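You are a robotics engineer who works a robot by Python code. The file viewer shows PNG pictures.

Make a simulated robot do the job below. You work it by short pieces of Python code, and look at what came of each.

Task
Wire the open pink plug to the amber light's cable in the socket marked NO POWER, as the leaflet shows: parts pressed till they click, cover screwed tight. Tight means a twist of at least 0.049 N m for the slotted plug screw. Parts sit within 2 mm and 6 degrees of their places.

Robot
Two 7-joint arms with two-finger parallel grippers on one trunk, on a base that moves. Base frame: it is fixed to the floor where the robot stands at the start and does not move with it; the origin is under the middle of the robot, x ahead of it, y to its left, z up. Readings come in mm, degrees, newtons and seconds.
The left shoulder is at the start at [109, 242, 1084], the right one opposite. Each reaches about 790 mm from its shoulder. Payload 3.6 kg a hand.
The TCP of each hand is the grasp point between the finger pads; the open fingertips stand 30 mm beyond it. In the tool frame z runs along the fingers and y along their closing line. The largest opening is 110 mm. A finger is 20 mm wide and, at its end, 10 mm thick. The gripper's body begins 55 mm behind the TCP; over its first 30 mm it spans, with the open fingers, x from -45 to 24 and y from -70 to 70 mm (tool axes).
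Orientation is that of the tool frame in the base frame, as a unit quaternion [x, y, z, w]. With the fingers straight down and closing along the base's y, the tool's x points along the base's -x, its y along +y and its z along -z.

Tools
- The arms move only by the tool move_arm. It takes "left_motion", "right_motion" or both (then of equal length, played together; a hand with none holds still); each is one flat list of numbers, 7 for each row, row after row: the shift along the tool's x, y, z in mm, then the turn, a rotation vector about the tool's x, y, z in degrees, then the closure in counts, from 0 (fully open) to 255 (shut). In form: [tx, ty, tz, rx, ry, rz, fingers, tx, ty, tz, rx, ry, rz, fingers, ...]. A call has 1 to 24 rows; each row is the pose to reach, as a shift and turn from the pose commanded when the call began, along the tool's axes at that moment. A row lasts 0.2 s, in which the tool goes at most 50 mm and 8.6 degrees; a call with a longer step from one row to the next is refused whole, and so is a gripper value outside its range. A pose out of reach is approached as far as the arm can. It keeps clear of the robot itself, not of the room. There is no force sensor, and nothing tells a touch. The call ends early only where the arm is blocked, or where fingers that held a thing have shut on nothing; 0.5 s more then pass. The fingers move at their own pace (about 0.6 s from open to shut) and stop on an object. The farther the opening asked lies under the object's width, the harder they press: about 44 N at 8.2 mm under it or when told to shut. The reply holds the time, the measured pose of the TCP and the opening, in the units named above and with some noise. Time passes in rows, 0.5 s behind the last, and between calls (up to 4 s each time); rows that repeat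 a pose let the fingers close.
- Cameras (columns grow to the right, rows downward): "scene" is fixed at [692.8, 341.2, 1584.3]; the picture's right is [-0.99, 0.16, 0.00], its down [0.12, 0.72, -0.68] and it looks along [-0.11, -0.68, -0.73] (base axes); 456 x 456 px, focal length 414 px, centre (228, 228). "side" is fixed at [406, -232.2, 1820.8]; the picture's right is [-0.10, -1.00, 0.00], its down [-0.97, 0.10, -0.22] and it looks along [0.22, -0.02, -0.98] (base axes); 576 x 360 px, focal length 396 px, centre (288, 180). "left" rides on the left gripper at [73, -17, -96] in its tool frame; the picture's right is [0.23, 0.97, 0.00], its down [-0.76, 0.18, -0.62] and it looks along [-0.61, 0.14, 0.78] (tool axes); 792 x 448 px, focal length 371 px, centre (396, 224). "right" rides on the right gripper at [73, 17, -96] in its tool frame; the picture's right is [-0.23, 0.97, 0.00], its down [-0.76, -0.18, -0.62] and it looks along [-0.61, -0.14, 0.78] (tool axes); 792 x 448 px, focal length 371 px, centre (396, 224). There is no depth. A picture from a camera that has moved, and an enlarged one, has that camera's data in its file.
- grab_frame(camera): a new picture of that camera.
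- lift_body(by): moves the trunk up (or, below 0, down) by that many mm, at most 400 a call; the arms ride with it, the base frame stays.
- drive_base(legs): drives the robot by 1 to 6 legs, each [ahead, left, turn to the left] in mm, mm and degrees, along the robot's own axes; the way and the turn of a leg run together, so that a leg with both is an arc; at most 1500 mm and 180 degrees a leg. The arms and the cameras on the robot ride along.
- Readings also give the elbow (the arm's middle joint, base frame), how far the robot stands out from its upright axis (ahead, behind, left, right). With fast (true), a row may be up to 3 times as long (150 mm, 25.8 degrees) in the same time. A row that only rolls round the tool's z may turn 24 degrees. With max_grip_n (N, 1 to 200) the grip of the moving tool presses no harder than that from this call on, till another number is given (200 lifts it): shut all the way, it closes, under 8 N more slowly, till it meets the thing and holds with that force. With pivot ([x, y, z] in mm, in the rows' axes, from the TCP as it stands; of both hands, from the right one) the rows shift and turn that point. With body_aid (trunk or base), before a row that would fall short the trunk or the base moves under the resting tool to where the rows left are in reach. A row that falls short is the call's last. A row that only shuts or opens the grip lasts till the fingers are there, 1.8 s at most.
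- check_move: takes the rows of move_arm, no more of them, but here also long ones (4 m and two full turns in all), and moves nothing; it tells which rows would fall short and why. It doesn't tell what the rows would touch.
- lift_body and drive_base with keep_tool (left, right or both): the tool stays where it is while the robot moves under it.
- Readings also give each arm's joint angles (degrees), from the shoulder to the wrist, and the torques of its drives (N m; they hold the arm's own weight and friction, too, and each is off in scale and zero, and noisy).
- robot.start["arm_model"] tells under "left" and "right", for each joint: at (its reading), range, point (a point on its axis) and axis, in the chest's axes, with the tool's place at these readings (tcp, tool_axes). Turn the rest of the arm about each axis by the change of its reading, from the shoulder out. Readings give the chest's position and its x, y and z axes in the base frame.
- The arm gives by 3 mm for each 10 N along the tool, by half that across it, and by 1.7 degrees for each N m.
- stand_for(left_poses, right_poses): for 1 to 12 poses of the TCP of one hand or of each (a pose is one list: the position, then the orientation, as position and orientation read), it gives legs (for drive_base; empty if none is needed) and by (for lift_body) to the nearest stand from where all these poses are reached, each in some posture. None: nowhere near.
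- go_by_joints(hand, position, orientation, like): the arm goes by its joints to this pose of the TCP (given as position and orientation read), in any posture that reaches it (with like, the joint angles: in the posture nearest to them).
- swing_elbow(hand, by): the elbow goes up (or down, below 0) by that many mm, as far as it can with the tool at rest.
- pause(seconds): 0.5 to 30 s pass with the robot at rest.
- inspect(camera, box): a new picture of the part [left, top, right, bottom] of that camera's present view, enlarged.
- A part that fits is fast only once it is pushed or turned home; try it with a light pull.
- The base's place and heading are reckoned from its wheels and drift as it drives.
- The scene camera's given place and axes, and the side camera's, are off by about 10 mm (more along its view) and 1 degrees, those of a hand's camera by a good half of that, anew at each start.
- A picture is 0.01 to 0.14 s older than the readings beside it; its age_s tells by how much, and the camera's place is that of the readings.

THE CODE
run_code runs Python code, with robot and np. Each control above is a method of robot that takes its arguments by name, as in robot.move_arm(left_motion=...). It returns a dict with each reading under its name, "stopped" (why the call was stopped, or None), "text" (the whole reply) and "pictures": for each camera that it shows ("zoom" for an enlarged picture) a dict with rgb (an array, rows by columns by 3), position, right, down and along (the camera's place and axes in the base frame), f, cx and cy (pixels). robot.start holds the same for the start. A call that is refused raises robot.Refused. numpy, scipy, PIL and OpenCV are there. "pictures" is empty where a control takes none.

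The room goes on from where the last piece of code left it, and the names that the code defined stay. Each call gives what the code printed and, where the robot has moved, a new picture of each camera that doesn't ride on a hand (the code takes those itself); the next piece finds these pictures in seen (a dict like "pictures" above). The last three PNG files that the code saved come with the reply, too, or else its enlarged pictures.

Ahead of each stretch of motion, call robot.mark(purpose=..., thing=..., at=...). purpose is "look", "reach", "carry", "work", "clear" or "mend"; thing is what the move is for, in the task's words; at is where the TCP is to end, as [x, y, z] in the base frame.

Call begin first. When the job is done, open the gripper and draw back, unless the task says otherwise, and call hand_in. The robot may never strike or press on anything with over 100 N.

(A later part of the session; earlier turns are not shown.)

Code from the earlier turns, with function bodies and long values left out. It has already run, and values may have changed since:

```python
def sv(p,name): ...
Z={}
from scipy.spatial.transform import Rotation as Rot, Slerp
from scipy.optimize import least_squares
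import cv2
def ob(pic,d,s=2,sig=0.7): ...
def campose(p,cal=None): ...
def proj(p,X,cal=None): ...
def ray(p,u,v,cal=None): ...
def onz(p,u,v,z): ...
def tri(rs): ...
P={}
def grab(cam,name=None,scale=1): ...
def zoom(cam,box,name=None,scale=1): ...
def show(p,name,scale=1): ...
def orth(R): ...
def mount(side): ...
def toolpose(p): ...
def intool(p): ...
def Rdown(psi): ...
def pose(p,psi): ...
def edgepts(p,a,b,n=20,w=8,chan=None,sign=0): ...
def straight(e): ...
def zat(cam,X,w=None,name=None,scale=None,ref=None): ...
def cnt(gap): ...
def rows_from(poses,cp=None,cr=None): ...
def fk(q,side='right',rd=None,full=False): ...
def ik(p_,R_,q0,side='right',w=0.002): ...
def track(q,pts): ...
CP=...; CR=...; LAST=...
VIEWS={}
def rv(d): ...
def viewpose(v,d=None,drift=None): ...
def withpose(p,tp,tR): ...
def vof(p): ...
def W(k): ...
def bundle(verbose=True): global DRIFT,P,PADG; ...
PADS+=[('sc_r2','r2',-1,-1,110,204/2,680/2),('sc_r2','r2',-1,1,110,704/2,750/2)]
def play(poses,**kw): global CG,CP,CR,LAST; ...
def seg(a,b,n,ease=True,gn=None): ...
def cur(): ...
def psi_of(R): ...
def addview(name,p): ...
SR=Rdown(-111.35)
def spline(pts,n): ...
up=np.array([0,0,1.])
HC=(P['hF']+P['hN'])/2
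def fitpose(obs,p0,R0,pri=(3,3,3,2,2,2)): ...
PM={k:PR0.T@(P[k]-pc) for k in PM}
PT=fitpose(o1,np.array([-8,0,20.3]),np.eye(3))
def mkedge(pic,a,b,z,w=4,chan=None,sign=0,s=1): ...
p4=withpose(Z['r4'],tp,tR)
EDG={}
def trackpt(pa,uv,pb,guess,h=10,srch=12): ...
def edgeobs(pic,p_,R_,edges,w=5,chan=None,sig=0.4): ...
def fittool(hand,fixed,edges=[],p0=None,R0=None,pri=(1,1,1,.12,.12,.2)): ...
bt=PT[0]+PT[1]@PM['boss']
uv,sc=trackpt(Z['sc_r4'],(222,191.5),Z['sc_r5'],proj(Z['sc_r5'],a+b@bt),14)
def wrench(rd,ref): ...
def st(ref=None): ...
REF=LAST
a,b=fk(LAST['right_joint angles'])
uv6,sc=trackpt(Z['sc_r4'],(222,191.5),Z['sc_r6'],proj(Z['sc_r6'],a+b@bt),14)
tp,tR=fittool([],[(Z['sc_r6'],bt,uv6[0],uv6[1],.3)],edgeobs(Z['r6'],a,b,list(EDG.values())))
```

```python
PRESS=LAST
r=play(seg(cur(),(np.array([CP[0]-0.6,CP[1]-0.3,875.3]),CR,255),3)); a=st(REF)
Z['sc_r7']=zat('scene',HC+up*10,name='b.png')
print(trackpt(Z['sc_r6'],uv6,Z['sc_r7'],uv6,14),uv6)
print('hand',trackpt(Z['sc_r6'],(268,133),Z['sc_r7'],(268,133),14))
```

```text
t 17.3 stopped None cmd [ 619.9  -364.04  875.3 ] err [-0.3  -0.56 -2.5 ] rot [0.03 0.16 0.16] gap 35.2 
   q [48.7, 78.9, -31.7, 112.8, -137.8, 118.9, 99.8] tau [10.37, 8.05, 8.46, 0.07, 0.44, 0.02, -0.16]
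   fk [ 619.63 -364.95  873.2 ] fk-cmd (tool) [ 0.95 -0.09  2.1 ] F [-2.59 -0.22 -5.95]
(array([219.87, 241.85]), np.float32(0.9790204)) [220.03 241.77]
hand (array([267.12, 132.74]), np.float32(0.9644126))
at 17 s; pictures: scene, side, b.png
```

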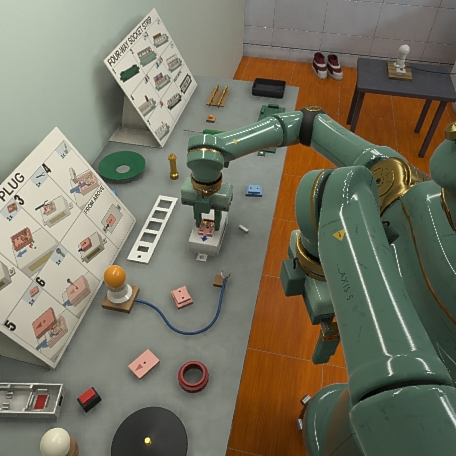

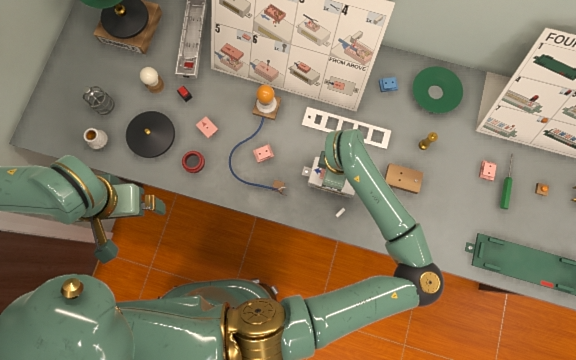

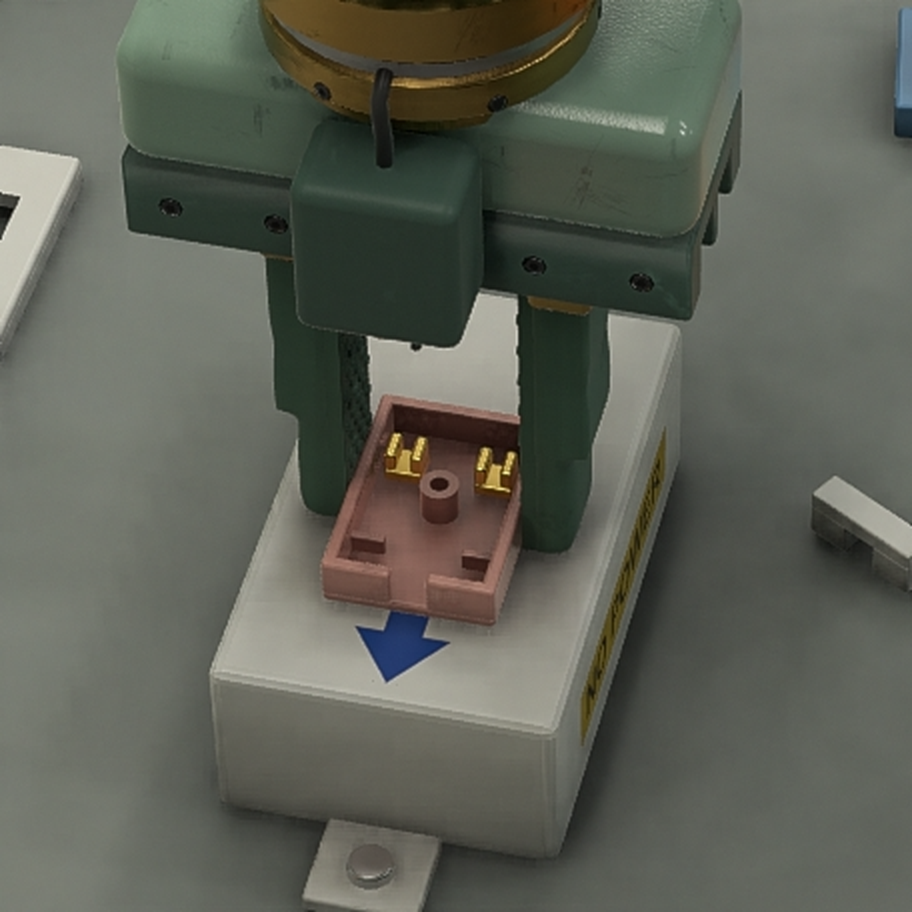

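```python
robot.mark(purpose='clear',thing='open pink plug',at=[620,-364,895])
ax=(P['wt']+P['bt'])/2-P['jt']; psi_c=np.degrees(np.arctan2(ax[1],ax[0])); d=P['wt']-P['bt']; print(psi_c,np.degrees(np.arctan2(d[1],d[0]))-90,P['sh'],P['jt'])
Rc=Rdown(psi_c); g=P['sh']-Rc[:,0]*27.2; g[2]=P['sh'][2]+30-3.3
n0=(np.array([CP[0],CP[1],874.]),CR,cnt(46))
r=play([n0,n0,(n0[0]+up*3,CR,cnt(46))])
robot.mark(purpose='reach',thing="amber light's cable",at=g.tolist())
path=spline([cur(),(CP+up*16,CR,cnt(46)),(np.array([616,-300,903.]),CR,cnt(34)),(np.array([g[0],g[1]-12,880]),Rc,cnt(20)),(g+up*5,Rc,cnt(20))],12)
print(np.array([p[0] for p in path]))
r=play(path); st()
Z['r8']=grab('right'); addview('r8',Z['r8'])
Z['r8a']=zoom('right',[200,20,590,240],'a.png',1.5)
Z['sc_r8']=zat('scene',P['sh'],name='b.png')
Z['sc_r8p']=zat('scene',HC+up*10,name='c.png')
```

```text
-107.83993444368859 -107.95772919433978 [ 599.72 -223.66  814.61] [ 612.68 -183.63  814.61]
t 18.5 stopped None cmd [ 619.9  -364.04  877.  ] err [0.   2.44 1.2 ] rot [-0.13  0.19  0.16] gap 45.9 
   q [49.6, 78.6, -31.9, 112.8, -138.1, 120.1, 99.3] tau [7.09, 9.07, 6.89, -0.72, 0.22, 0.11, -0.18]
[[ 619.9  -364.04  885.69]
 [ 619.9  -364.03  893.1 ]
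 [ 619.4  -355.3   897.47]
 [ 618.1  -332.86  901.06]
 [ 616.4  -305.76  902.92]
 [ 614.35 -280.26  901.65]
 [ 611.53 -251.01  896.45]
 [ 609.1  -225.48  888.85]
 [ 608.06 -210.27  880.5 ]
 [ 608.05 -203.3   870.13]
 [ 608.05 -199.03  857.6 ]
 [ 608.05 -197.77  846.31]]
t 21.3 stopped None cmd [ 608.05 -197.77  846.31] err [-0.45  2.37  1.39] rot [ 0.12  0.23 -0.02] gap 19.8 
   q [65.8, 59.1, -54.2, 126.7, -150.2, 127.9, 122.1] tau [9.25, 3.45, 6.23, 0.71, 0.18, 0.11, -0.09]
   fk [ 607.01 -195.46  847.09] fk-cmd (tool) [-1.88  1.7  -0.78] F
at 21 s; pictures: scene, side, a.png, b.png, c.png
```

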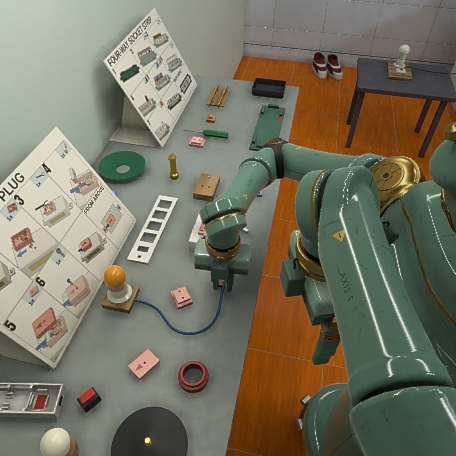

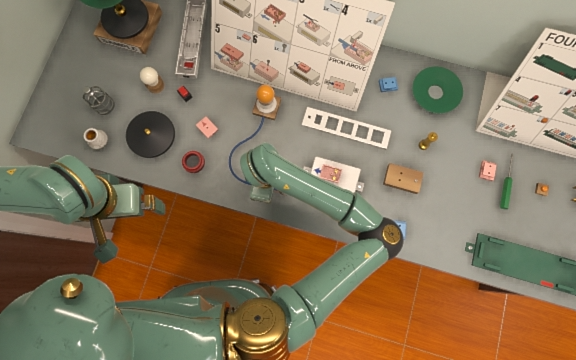

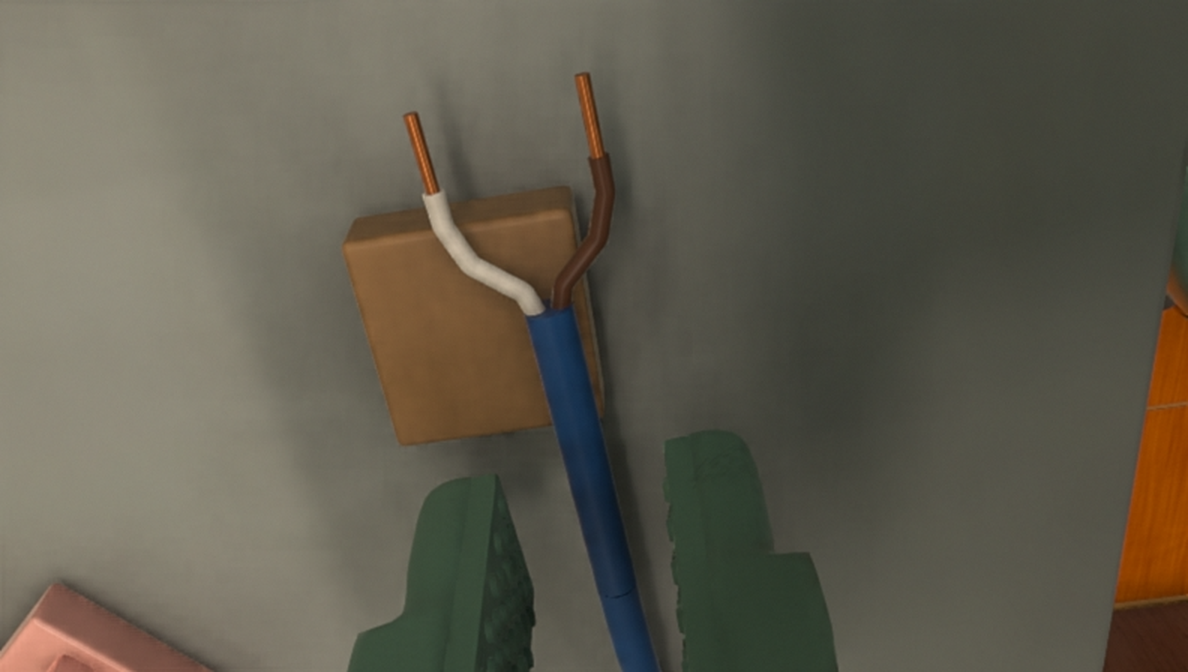

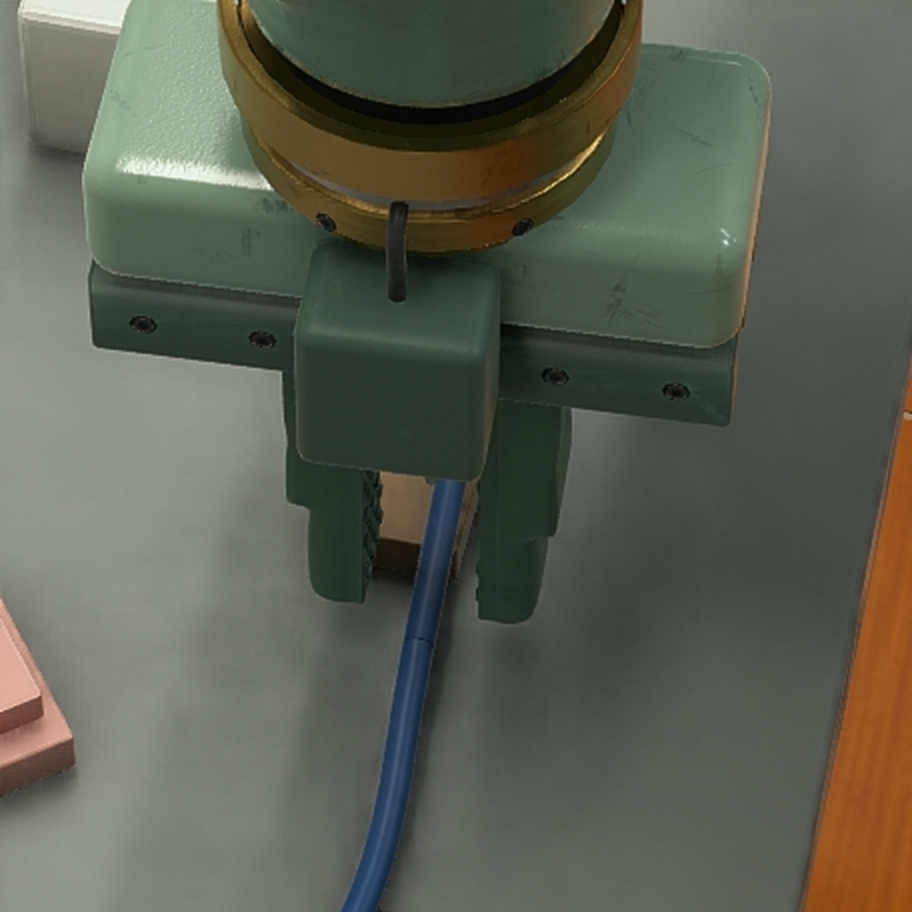

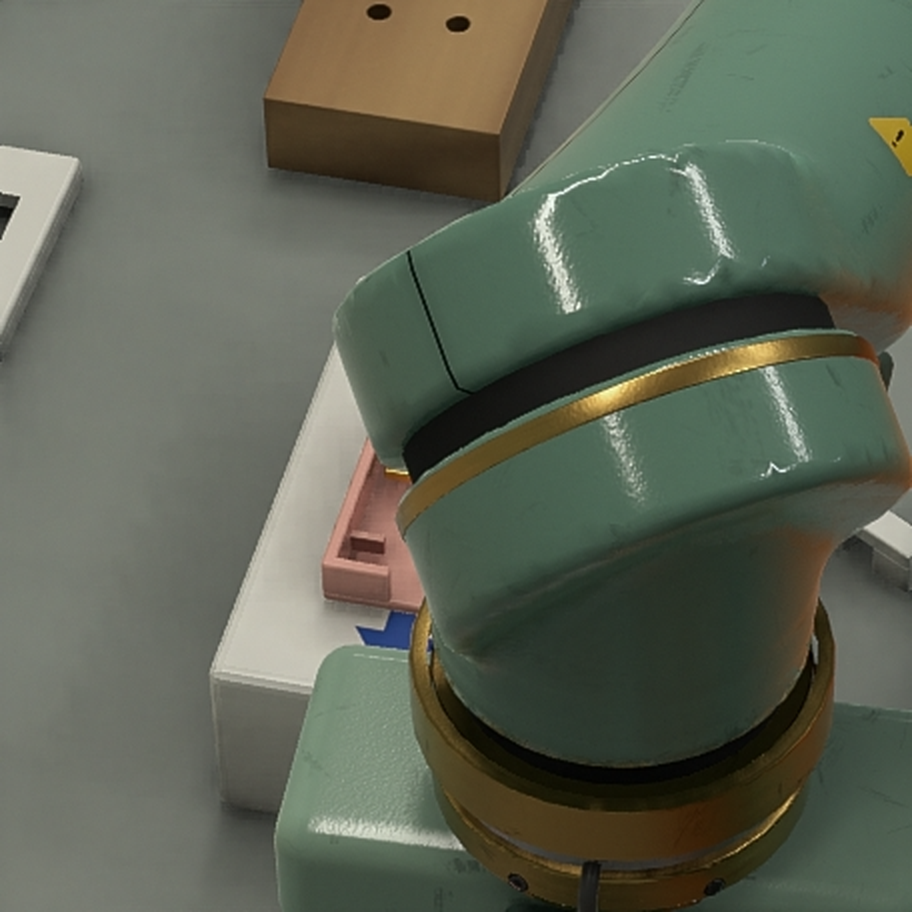

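```python
ob('r8a',dict(wt=(410,114),bt=(582,74),r1=(341,244),r2=(400,445)),s=1.5,sig=1.2)
PADS+=[('sc_r8','r8',-1,-1,19.8,364/2,604/2),('sc_r8','r8',-1,1,19.8,478/2,618/2),('r8a','r8',1,-1,19.8,497/1.5,474/1.5),('r8a','r8',1,1,19.8,666/1.5,440/1.5)]
ob('r8a',dict(jt=(620,596)),s=1.5,sig=3)
bundle(False)
tp,tR=viewpose(VIEWS['r8']); print(tp)
for n in ['wt','bt','sh','jt','r1','r2']: print(n,P[n],tR.T@(P[n]-tp))
def centreline(p,a,b,w,n=8):
    im=np.asarray(p['rgb']).astype(float)
    e1=edgepts(p,a,b,n,w,[-1,0,1],1);e2=edgepts(p,a,b,n,w,[-1,0,1],-1)
    print('width',np.linalg.norm(e1-e2,axis=1)); return (e1+e2)/2
def bluemask(p):
    im=np.asarray(p['rgb']).astype(float); q=dict(p); m=np.clip((im[...,2]-im[...,0])/(im[...,2]+im[...,0]+5),-.05,.4); q['rgb']=np.dstack([0*m,0*m,m*500]); return q
CL=[(W('r8a'),centreline(bluemask(Z['r8a']),np.array([555,335])/1.5,np.array([615,580])/1.5,22)),
    (Z['sc_cab'],centreline(bluemask(Z['sc_cab']),np.array([716,212])/2,np.array([685,365])/2,12)),
    (Z['si_cab'],centreline(bluemask(Z['si_cab']),np.array([688,592])/2,np.array([522,557])/2,11))]
def f(x):
    A=tp+tR@[25,x[0],x[1]];B=tp+tR@[-15,x[2],x[3]];r=[]
    for p,pts in CL:
        a,b=proj(p,np.array([A,B]));t=(b-a)/np.linalg.norm(b-a); r.append((pts-a)@[-t[1],t[0]])
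    return np.concatenate(r)
s=least_squares(f,[0,33,0,33]);print(s.x,s.fun)
```

```text
r0 [-0.18  0.04  0.04 -0.02 -0.01 -0.  ]
l0 [ 0.16 -0.03  0.15  0.04 -0.02 -0.05]
r1 [-0.2  -0.05  0.35  0.05  0.03 -0.02]
r2 [-0.04 -0.11 -0.4  -0.03  0.02  0.01]
r3 [-0.07  0.53 -0.57 -0.01 -0.04 -0.01]
r4 [0. 0. 0. 0. 0. 0.]
r8 [ 0.49 -0.26  0.26  0.01  0.01 -0.01]
{'scene': array([ 2.98,  0.3 ,  1.7 ,  0.33,  0.32, -0.45]), 'side': array([-2.38,  6.76,  1.66, -0.09, -0.06, -0.56]), 'left': array([ 0.36, -2.54,  6.5 , -0.41, -0.12, -0.03]), 'right': array([-2.45, -5.56, -3.92,  0.27,  1.05, -0.4 ])} [ 9.7   0.69 29.93] [-1.77  0.23  0.09] rms 0.47682671187750186 pads [-0.43 -0.21  0.11  0.17  0.15  0.19  0.02 -0.02  0.16 -0.19 -0.3   0.75  0.15  0.06 -0.09 -0.63  0.51  0.34 -0.45 -0.16  0.03  0.32 -0.49 -0.4   0.7  -0.38
  0.02 -0.14  0.58  0.23 -0.09  0.62  0.48 -0.46 -1.12  0.17]
[ 607.91 -196.64  847.04]
wt [ 600.73 -249.44  813.16] [52.45 -9.18 33.93]
bt [ 582.57 -243.6   813.28] [52.41  9.9  33.8 ]
sh [ 599.11 -223.15  814.16] [27.9   0.36 32.9 ]
jt [ 612.03 -182.91  814.44] [-14.36   0.28  32.58]
r1 [ 617.35 -240.91  808.74] [ 39.27 -22.42  38.36]
r2 [ 627.06 -215.6   809.27] [ 12.21 -23.98  37.8 ]
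width [30.6 29.7 28.9 28.8 27.4 25.8 25.4 25.2]
width [14.5 14.4 14.7 14.7 15.3 15.4 15.2 15.4]
width [12.2 12.4 12.4 13.4 13.2 13.1 13.  13.2]
[ 0.12 35.89 -0.34 37.88] [ 0.3   0.19  0.13  0.11 -0.05  0.19  0.13  0.26 -0.19 -0.22 -0.25 -0.33 -0.3  -0.23 -0.31 -0.39  0.01 -0.03 -0.07 -0.01 -0.05 -0.04 -0.04  0.02]
at 21 s; pictures: none, as the robot has not moved
```

```python
R2=CR@rv([0,3.3,0.3])
g=CP+CR@[0,-0.1,37.1]-R2@[0,0,26.3]
r=play(seg(cur(),(g,R2,cnt(13)),3)+[(g,R2,cnt(8)),(g,R2,255)]); st()
Z['r9']=grab('right'); addview('r9',Z['r9'])
Z['r9a']=zoom('right',[200,20,590,240],'a.png',1.5)
Z['sc_r9']=zat('scene',P['sh'],name='b.png')
Z['si_r9']=zat('side',HC,name='c.png')
```

```text
t 22.9 stopped None cmd [ 608.61 -196.36  835.47] err [-1.91  1.56  0.83] rot [-0.11  0.17  0.02] gap 4.4 
   q [70.1, 58.2, -61.5, 125.5, -151.1, 127.6, 124.4] tau [10.62, 2.67, 6.26, -0.71, -0.46, -0.3, -0.21]
   fk [ 606.68 -194.19  835.94] fk-cmd (tool) [-1.43  2.51 -0.56] F
at 23 s; pictures: scene, side, a.png, b.png, c.png
```

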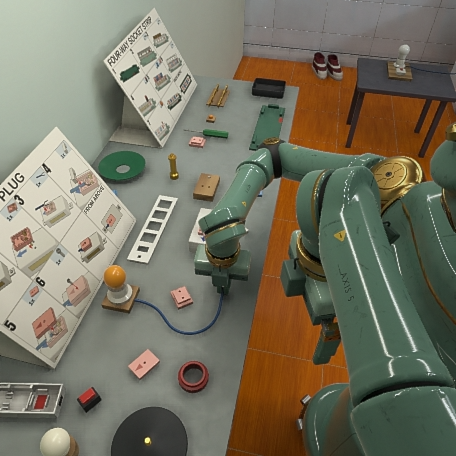

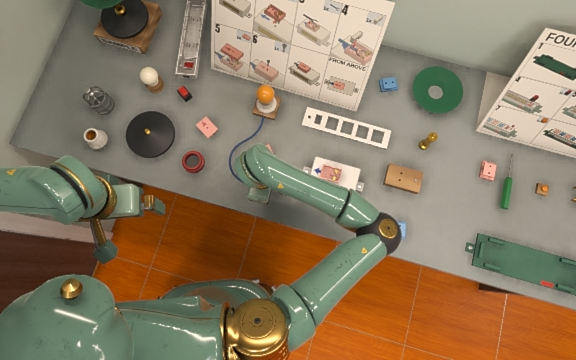

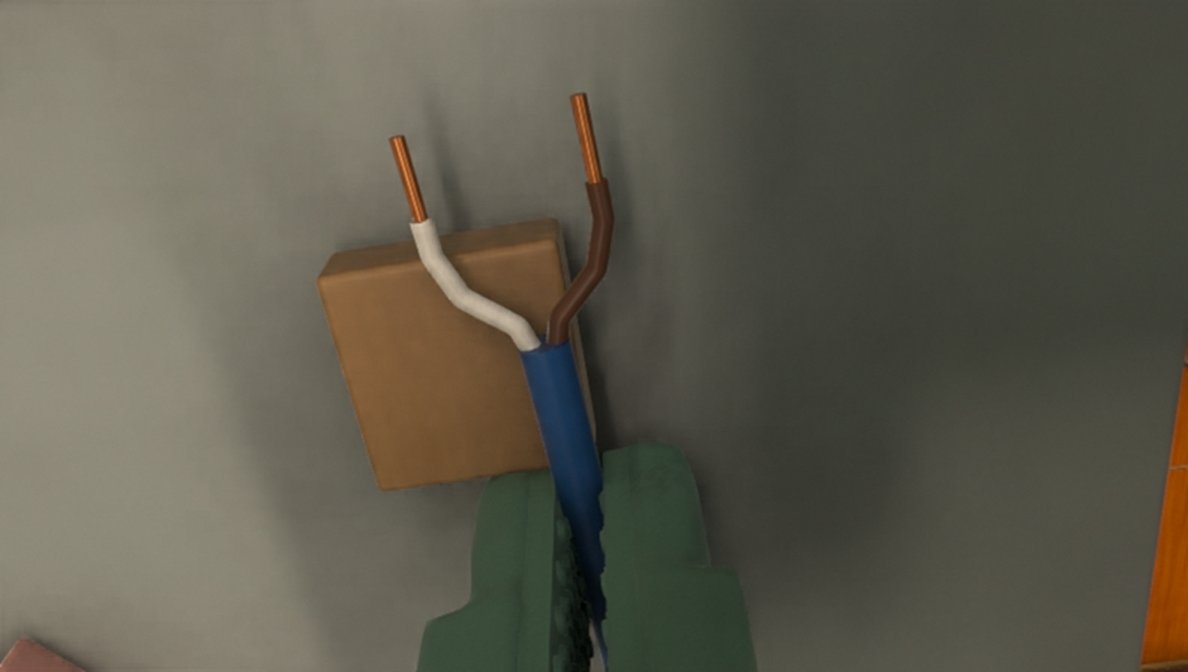

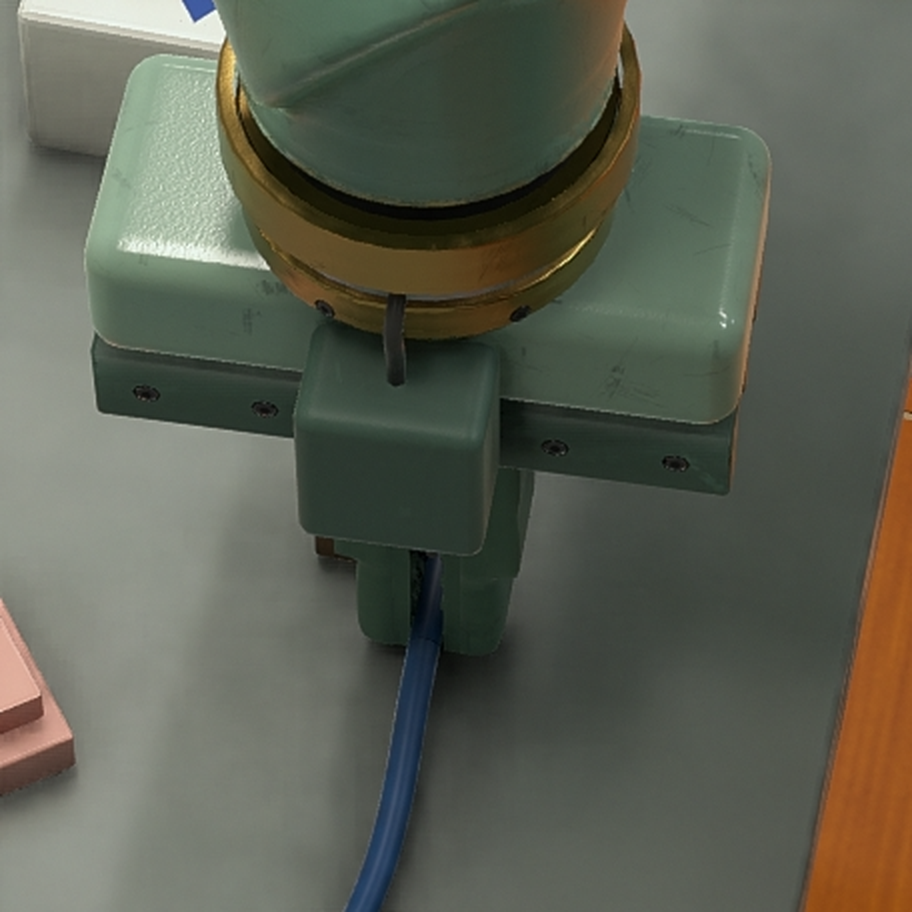

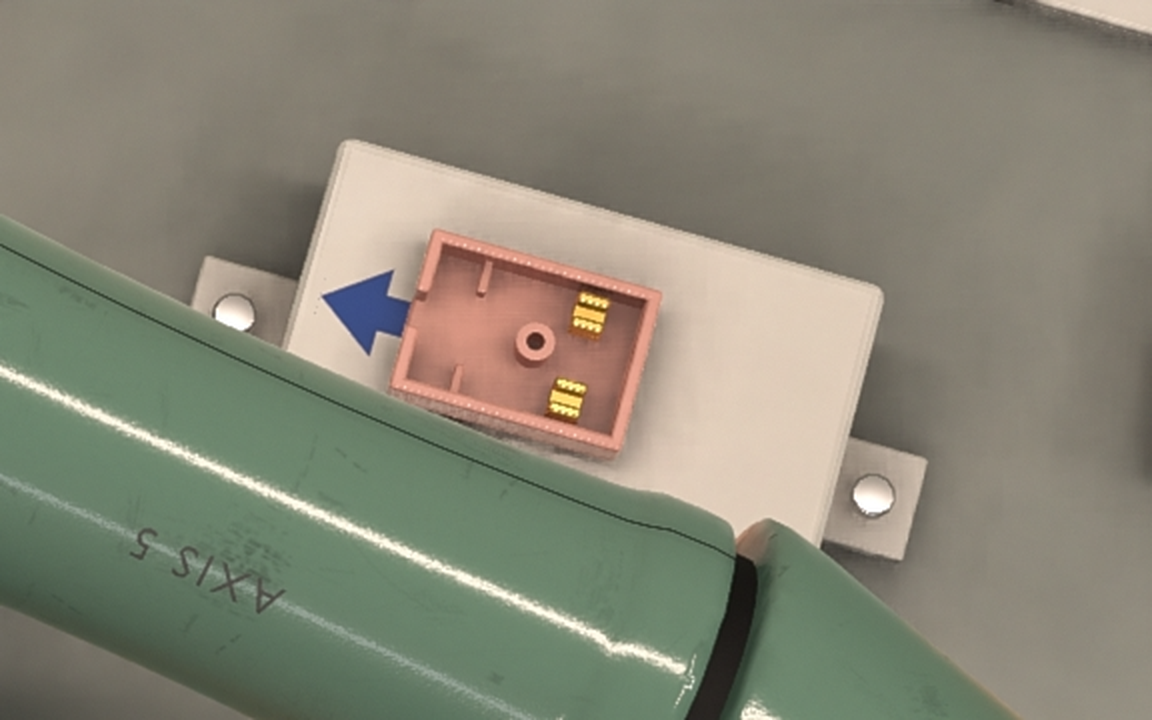

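```python
HC=(P['hF']+P['hN'])/2; d=P['hF']-P['hN']; print(HC,np.degrees(np.arctan2(d[1],d[0]))-90)
pc=np.mean([P[k] for k in['p1','p2','p3','p4']],0); d=P['p1']+P['p2']-P['p3']-P['p4']; PR0=Rdown(np.degrees(np.arctan2(d[1],d[0]))); print(psi_of(PR0))
PM={k:PR0.T@(P[k]-pc) for k in PM}; print(PM)
PC=HC+SR@[-11.03,0,-11.2]
print(2*proj(Z['si_r9'],PC+SR@[2.05,0,0]))
t=PC+SR@[-37.8,0,-6-26.3]
robot.mark(purpose='carry',thing="amber light's cable",at=(t-up*11).tolist())
path=spline([cur(),(CP+[6,-2,45],CR,255),(np.array([634,-222,930.]),Rdown(-109.5),255),(np.array([636,-290,925.]),SR,255),(t,SR,255)],15)
print(np.array([p[0] for p in path]))
r=play(path); st()
Z['r10']=grab('right'); addview('r10',Z['r10'])
Z['r10a']=zoom('right',[200,0,590,220],'a.png',1.5)
Z['sc_r10']=zat('scene',PC+SR@[-30,0,0],name='b.png')
Z['si_r10']=zat('side',HC,name='c.png')
```

```text
[ 617.29 -368.02  841.85] -111.37660054520327
-111.26205574682312
{'p1': array([ 24.69, -17.94,  -0.14]), 'p2': array([24.64, 17.94, -0.04]), 'p3': array([-24.69,  17.79,   0.18]), 'p4': array([-24.64, -17.79,   0.01]), 'boss': array([ 2.06, -0.19,  0.04])}
[536.47 342.53]
[[ 609.11 -196.46  844.8 ]
 [ 610.33 -196.81  855.93]
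 [ 612.33 -197.49  868.5 ]
 [ 614.99 -198.53  882.2 ]
 [ 620.54 -202.3   899.91]
 [ 628.12 -209.73  918.47]
 [ 633.54 -219.53  929.5 ]
 [ 634.73 -233.34  929.74]
 [ 635.46 -254.27  928.67]
 [ 635.88 -275.65  926.94]
 [ 636.   -291.41  924.68]
 [ 635.92 -302.56  918.08]
 [ 635.72 -311.45  907.42]
 [ 635.42 -318.04  895.79]
 [ 635.07 -322.54  885.35]]
t 26.3 stopped None cmd [ 635.07 -322.54  885.35] err [-1.57 -0.66 -0.75] rot [-0.13  0.19 -0.16] gap 4.3 
   q [74.7, 75.7, -57.7, 113.8, -135.1, 118.3, 107.4] tau [8.96, 4.86, 6.99, -0.22, 0.13, 0.09, -0.04]
   fk [ 633.98 -323.07  883.77] fk-cmd (tool) [0.89 0.81 1.58] F
at 26 s; pictures: scene, side, a.png, b.png, c.png
```

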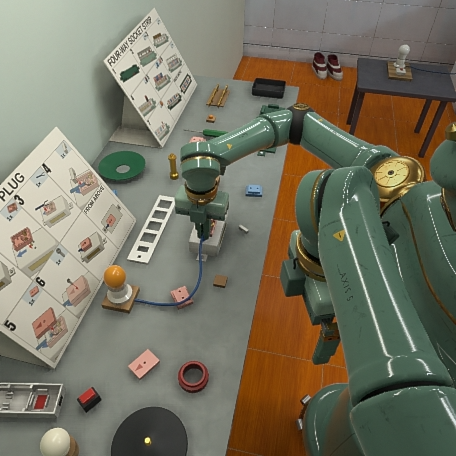

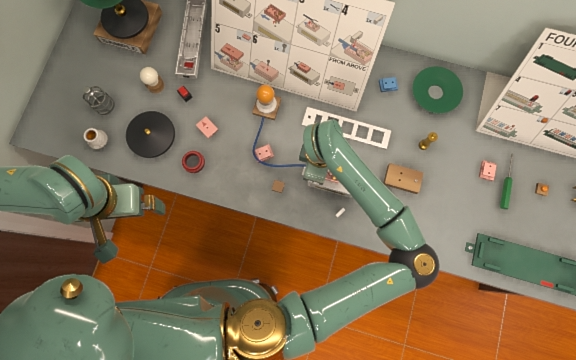

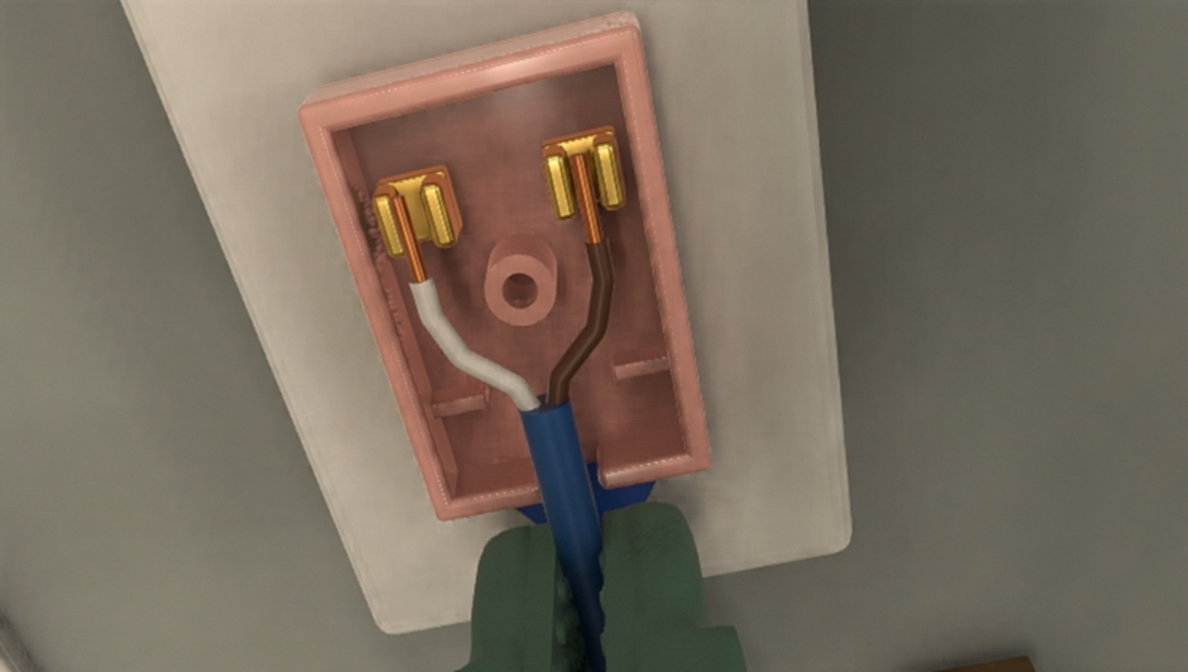

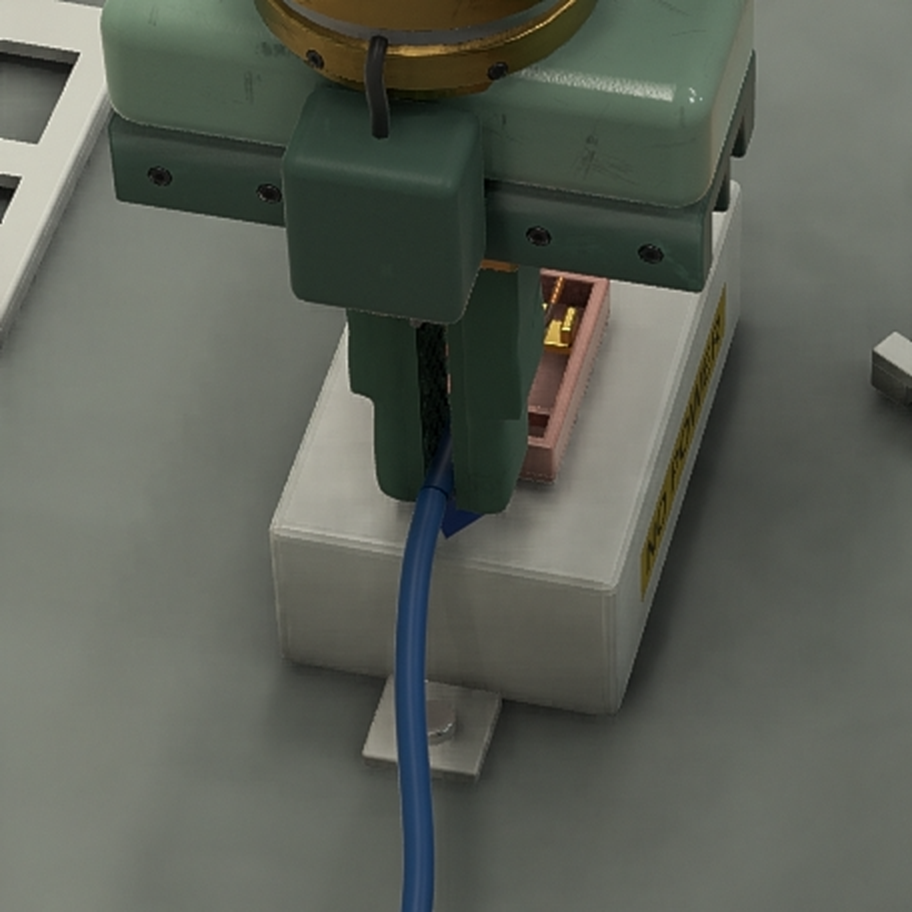

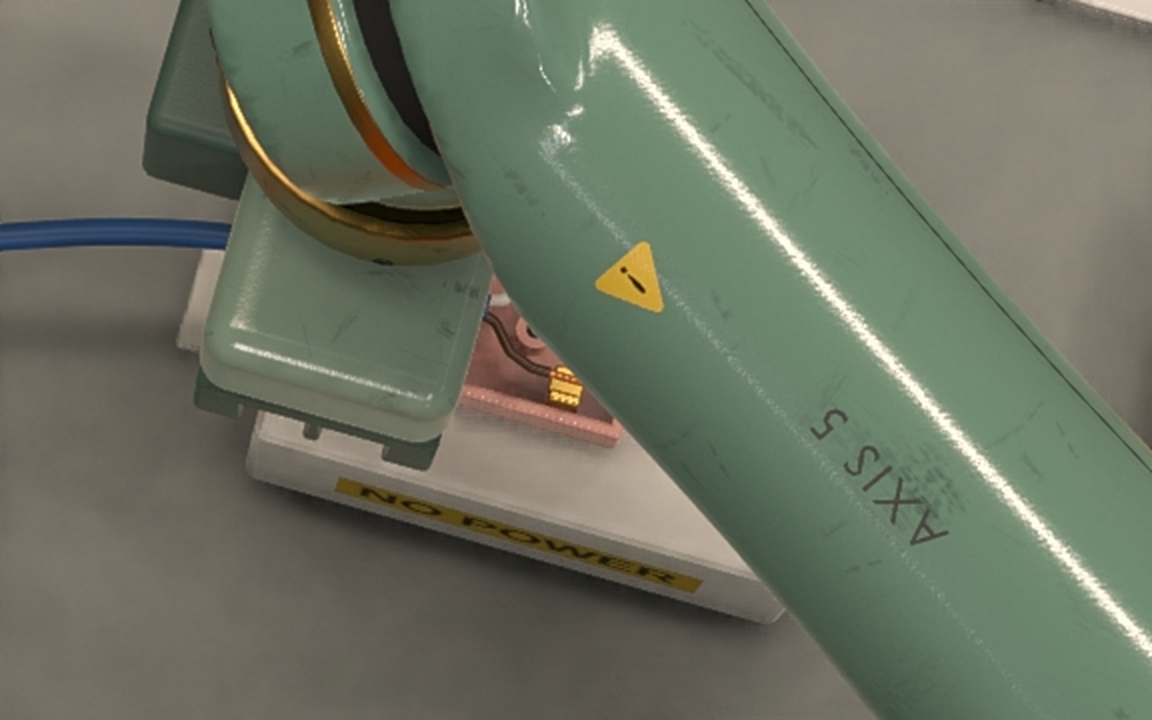

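```python
def plughand(pic,d,s=1.5,sig=1): return [(pic,PC+SR@(PM[k]),u/s,v/s,sig) for k,(u,v) in d.items()]
tp,tR=fittool(plughand(Z['r10a'],dict(p1=(298,107),p2=(639,24),p3=(711,468),p4=(441,521),boss=(520,290))),[(Z['sc_r10'],[-9.7,2.85,29.93],454/2,511/2,1.5)])
def inplug(X): return SR.T@(np.array(X)-PC)
print(inplug(tp),np.degrees(Rot.from_matrix(SR.T@tR).as_rotvec()))
q=withpose(Z['r10a'],tp,tR)
B=tri([ray(q,579/1.5,155/1.5),ray(Z['sc_r10'],561/2,278/2)]); print('brown tip',inplug(B),tR.T@(B-tp))
for n,uv in dict(wt=(399,197),wb=(420,281),bb=(595,242),sh=(545,402)).items(): print(n,inplug(onz(q,uv[0]/1.5,uv[1]/1.5,B[2])))
cl=centreline(bluemask(Z['r10a']),np.array([550,425])/1.5,np.array([572,515])/1.5,24,4)
print([inplug(onz(q,u,v,tp[2]-26.3)) for u,v in cl])
# terminal jaws from two views
for a,b in [((378+10,226),(420,312)),((437,215),(489,298)),((560,186),(660,266)),((610,175),(733,254))]:
    o,d=ray(W('r3a'),b[0]/1.5,b[1]/1.5); o=PC+SR@PR0.T@(o-pc); d=SR@PR0.T@d
    print('jaw',inplug(tri([ray(q,a[0]/1.5,a[1]/1.5),(o,d)])))
for a,b in [((487,408),(542,505)),((617,379),(732,472))]:
    o,d=ray(W('r3a'),b[0]/1.5,b[1]/1.5); o=PC+SR@PR0.T@(o-pc); d=SR@PR0.T@d
    print('rib',inplug(tri([ray(q,a[0]/1.5,a[1]/1.5),(o,d)])))
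zat('scene',P['k1'],name='a.png'); zat('side',P['k1'],name='b.png')
```

```text
tool d (vs fk) [ 0.1  -0.65 -0.65  0.02  0.03 -0.07] res [-1.9  1.3  1.4  0.2  1.5 -0.5 -1.2  0.1 -0.1 -1.   0.3 -0.6]
[-36.81   0.17 -31.37] [-0.01  0.11 -0.06]
brown tip [15.67  9.6  -6.25] [52.42  9.49 25.22]
wt [15.69 -9.03 -6.25]
wb [ 7.12 -9.53 -6.25]
bb [ 7.11  9.48 -6.25]
sh [-9.01  0.19 -6.25]
width [31.9 31.3  4.3 29.7]
[array([-12.42,  -0.12,  -5.07]), array([-16.34,  -0.14,  -5.07]), array([-20.22,   3.45,  -5.07]), array([-24.61,  -0.21,  -5.07])]
jaw [ 11.33 -12.57   1.35]
jaw [11.22 -7.08  1.66]
jaw [11.34  6.55  1.49]
jaw [11.34 12.1   1.26]
rib [-13.28  -8.65   5.43]
rib [-12.79   8.09   4.88]
at 26 s; pictures: a.png, b.png
```

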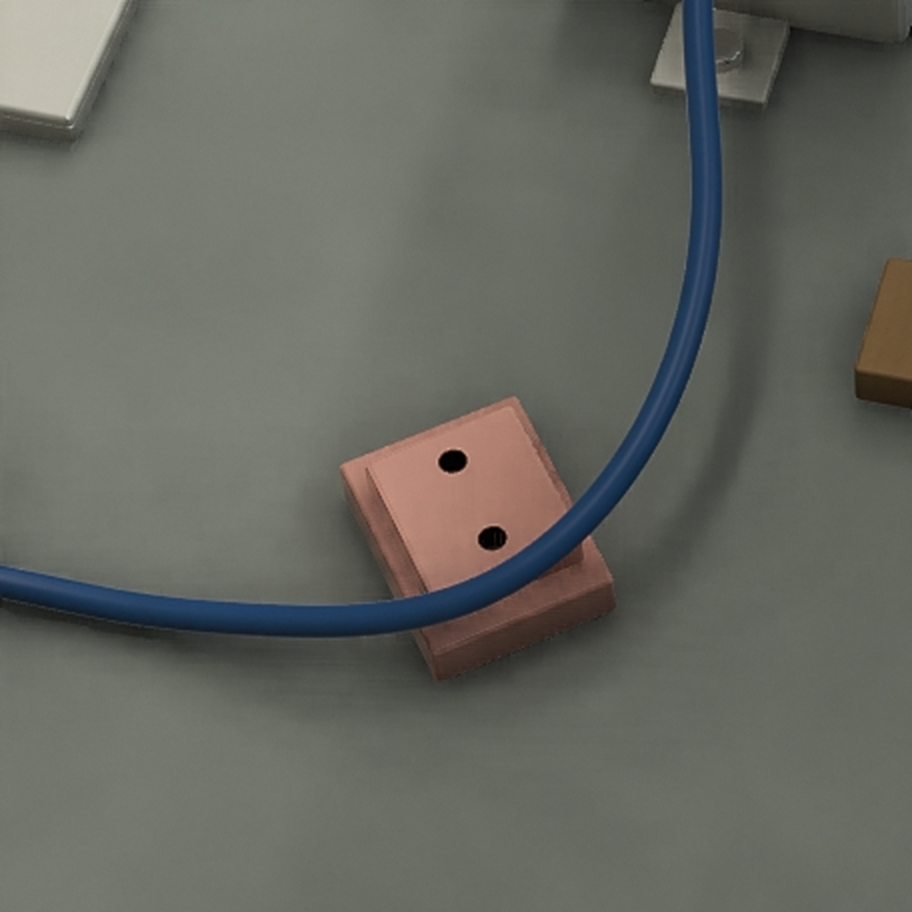

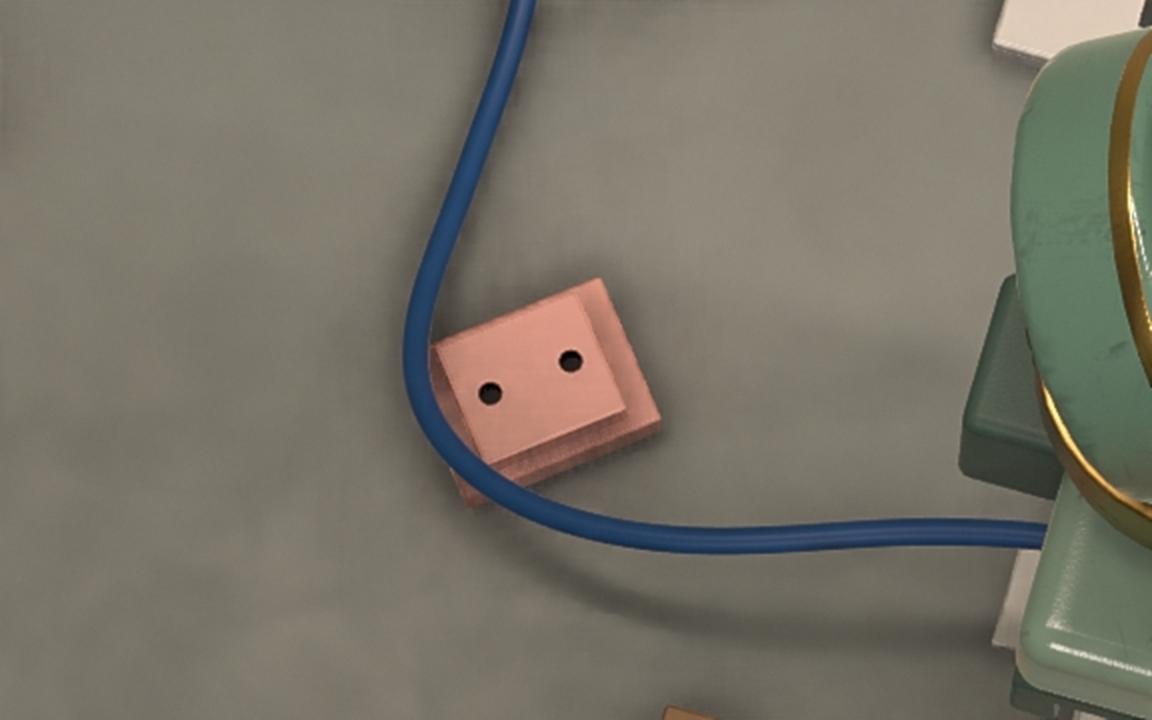

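```python
REF=LAST
robot.mark(purpose='work',thing="amber light's cable into the plug",at=(CP-up*11).tolist())
R2=CR@rv([0,-1.2,-0.2]); g=CP+CR@[-0.3,-0.2,26.3+6]-R2@[0,0,26.3]
r=play(seg(cur(),(g,R2,255),2,ease=False)+seg((g,R2,255),(g-up*8.5,R2,255),4,ease=False)); st(REF)
Z['r11']=grab('right')
Z['r11a']=zoom('right',[200,0,590,220],'a.png',1.5)
Z['sc_r11']=zat('scene',PC+SR@[-30,0,0],name='b.png')
Z['si_r11']=zat('side',HC,name='c.png')
```

```text
t 27.8 stopped None cmd [ 635.16 -322.84  870.84] err [ 0.64 -0.96  2.36] rot [0.1  0.44 0.04] gap 4.3 
   q [72.4, 75.8, -57.3, 113.5, -133.9, 114.9, 108.6] tau [6.98, 3.56, 5.28, -0.54, 0.52, -0.28, -0.06]
   fk [ 633.99 -322.18  873.7 ] fk-cmd (tool) [-0.26  1.33 -2.86] F [-3.55 -0.61  6.99]
at 28 s; pictures: scene, side, a.png, b.png, c.png
```

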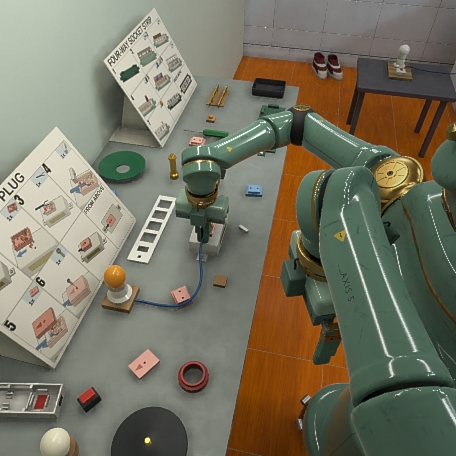

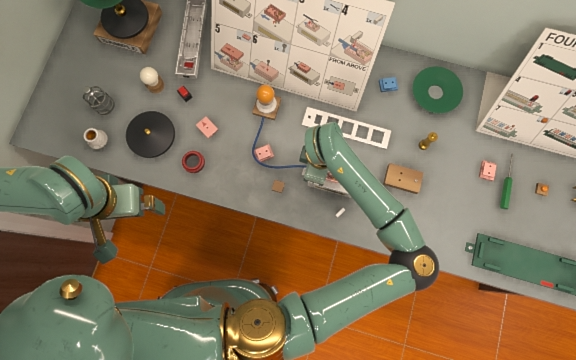

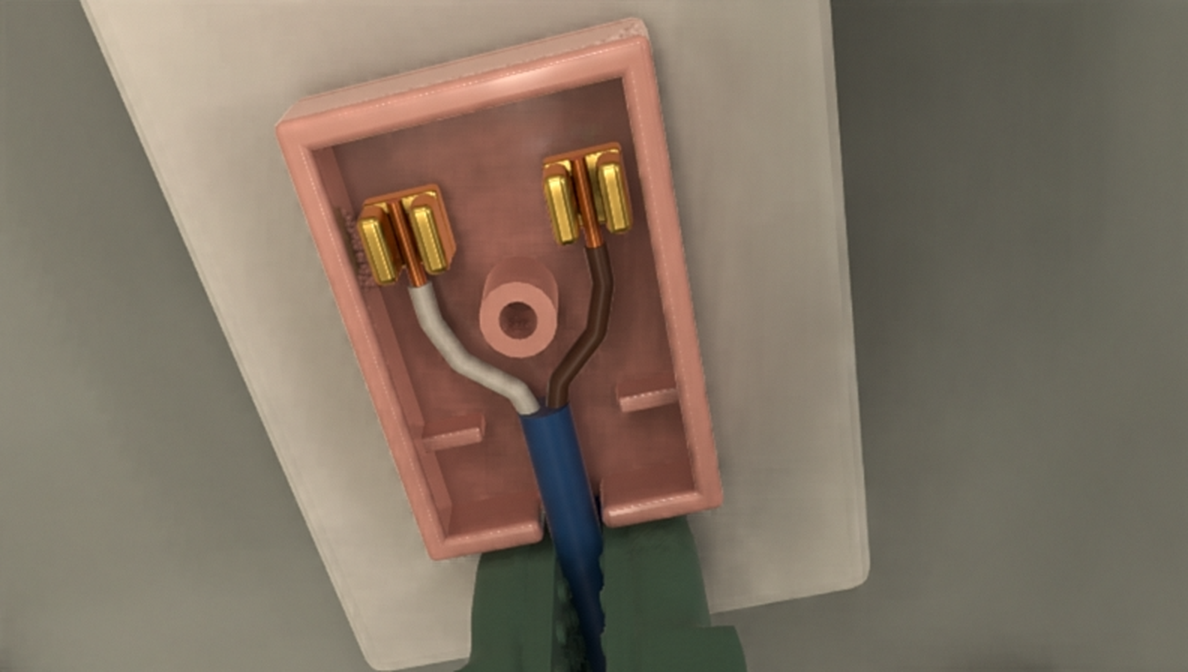

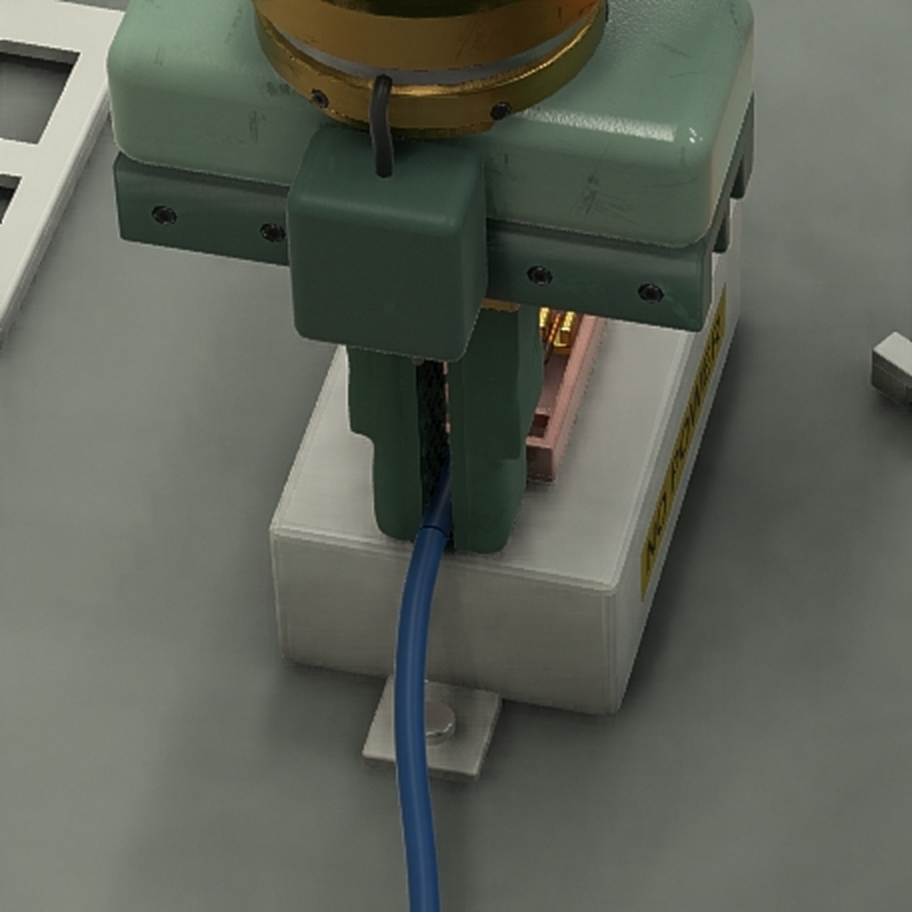

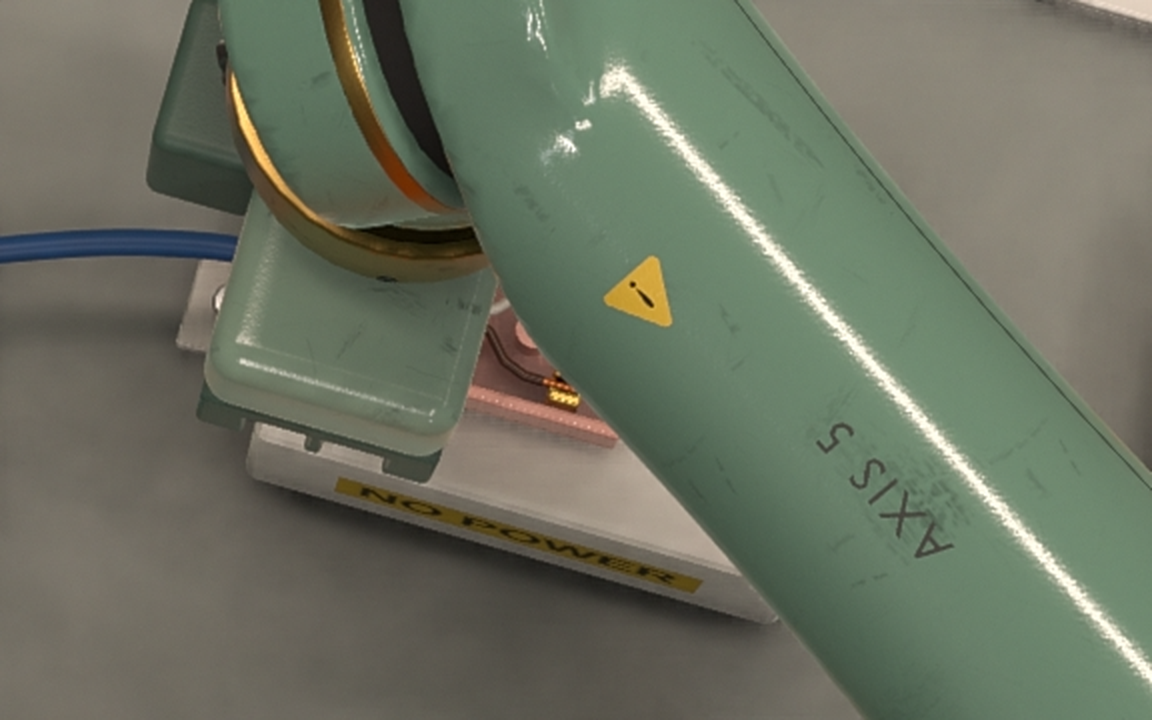

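```python
tp,tR=fittool(plughand(Z['r11a'],dict(p1=(274,128),p2=(651,33),p3=(723,505),p4=(434,561),boss=(518,319))),[(Z['sc_r11'],[-9.7,2.85,29.93],453/2,550/2,1.5)])
print(inplug(tp),np.degrees(Rot.from_matrix(SR.T@tR).as_rotvec()))
q=withpose(Z['r11a'],tp,tR)
B=tri([ray(q,577/1.5,160/1.5),ray(Z['sc_r11'],561/2,314/2)]); print('brown tip',inplug(B),tR.T@(B-tp))
B=tri([ray(q,593/1.5,246/1.5),ray(Z['si_r11'],540/2,381/2)]); print('brown base',inplug(B),tR.T@(B-tp))
print('cable at grip',inplug(tp+tR@[0,0,26.3]),'tip',inplug(tp+tR@[0,0,30]))
# terminal bed and floor heights from the earlier close view
def onplug(pic,u,v,axis,val):
    o,d=ray(pic,u,v); o=PR0.T@(o-pc); d=PR0.T@d; return o+d*(val-o[axis])/d[axis]
print('bed front edge',onplug(W('r3a'),686/1.5,193/1.5,0,14.6),'bottom',onplug(W('r3a'),684/1.5,177/1.5,0,14.6),'bed rear',onplug(W('r3a'),698/1.5,265/1.5,0,8.0),'floor',onplug(W('r3a'),660/1.5,561/1.5,0,-24.6))
```

```text
tool d (vs fk) [ 0.61 -1.48 -0.06  0.    0.02  0.06] res [-0.9 -0.6  0.1  1.6  1.5 -0.2 -1.  -0.   0.3 -0.3 -0.  -0.9]
[-37.13  -0.35 -20.71] [-0.02 -0.95 -0.11]
brown tip [14.97  9.22  3.63] [52.49  9.66 23.48]
brown base [5.78 8.67 5.92] [43.33  9.09 25.92]
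cable at grip [-37.57  -0.34   5.59] tip [-37.63  -0.34   9.29]
bed front edge [14.6   9.33  5.84] bottom [14.6   9.28  8.24] bed rear [8.   9.04 5.74] floor [-24.6   -0.34   8.28]
at 28 s; pictures: none, as the robot has not moved
```

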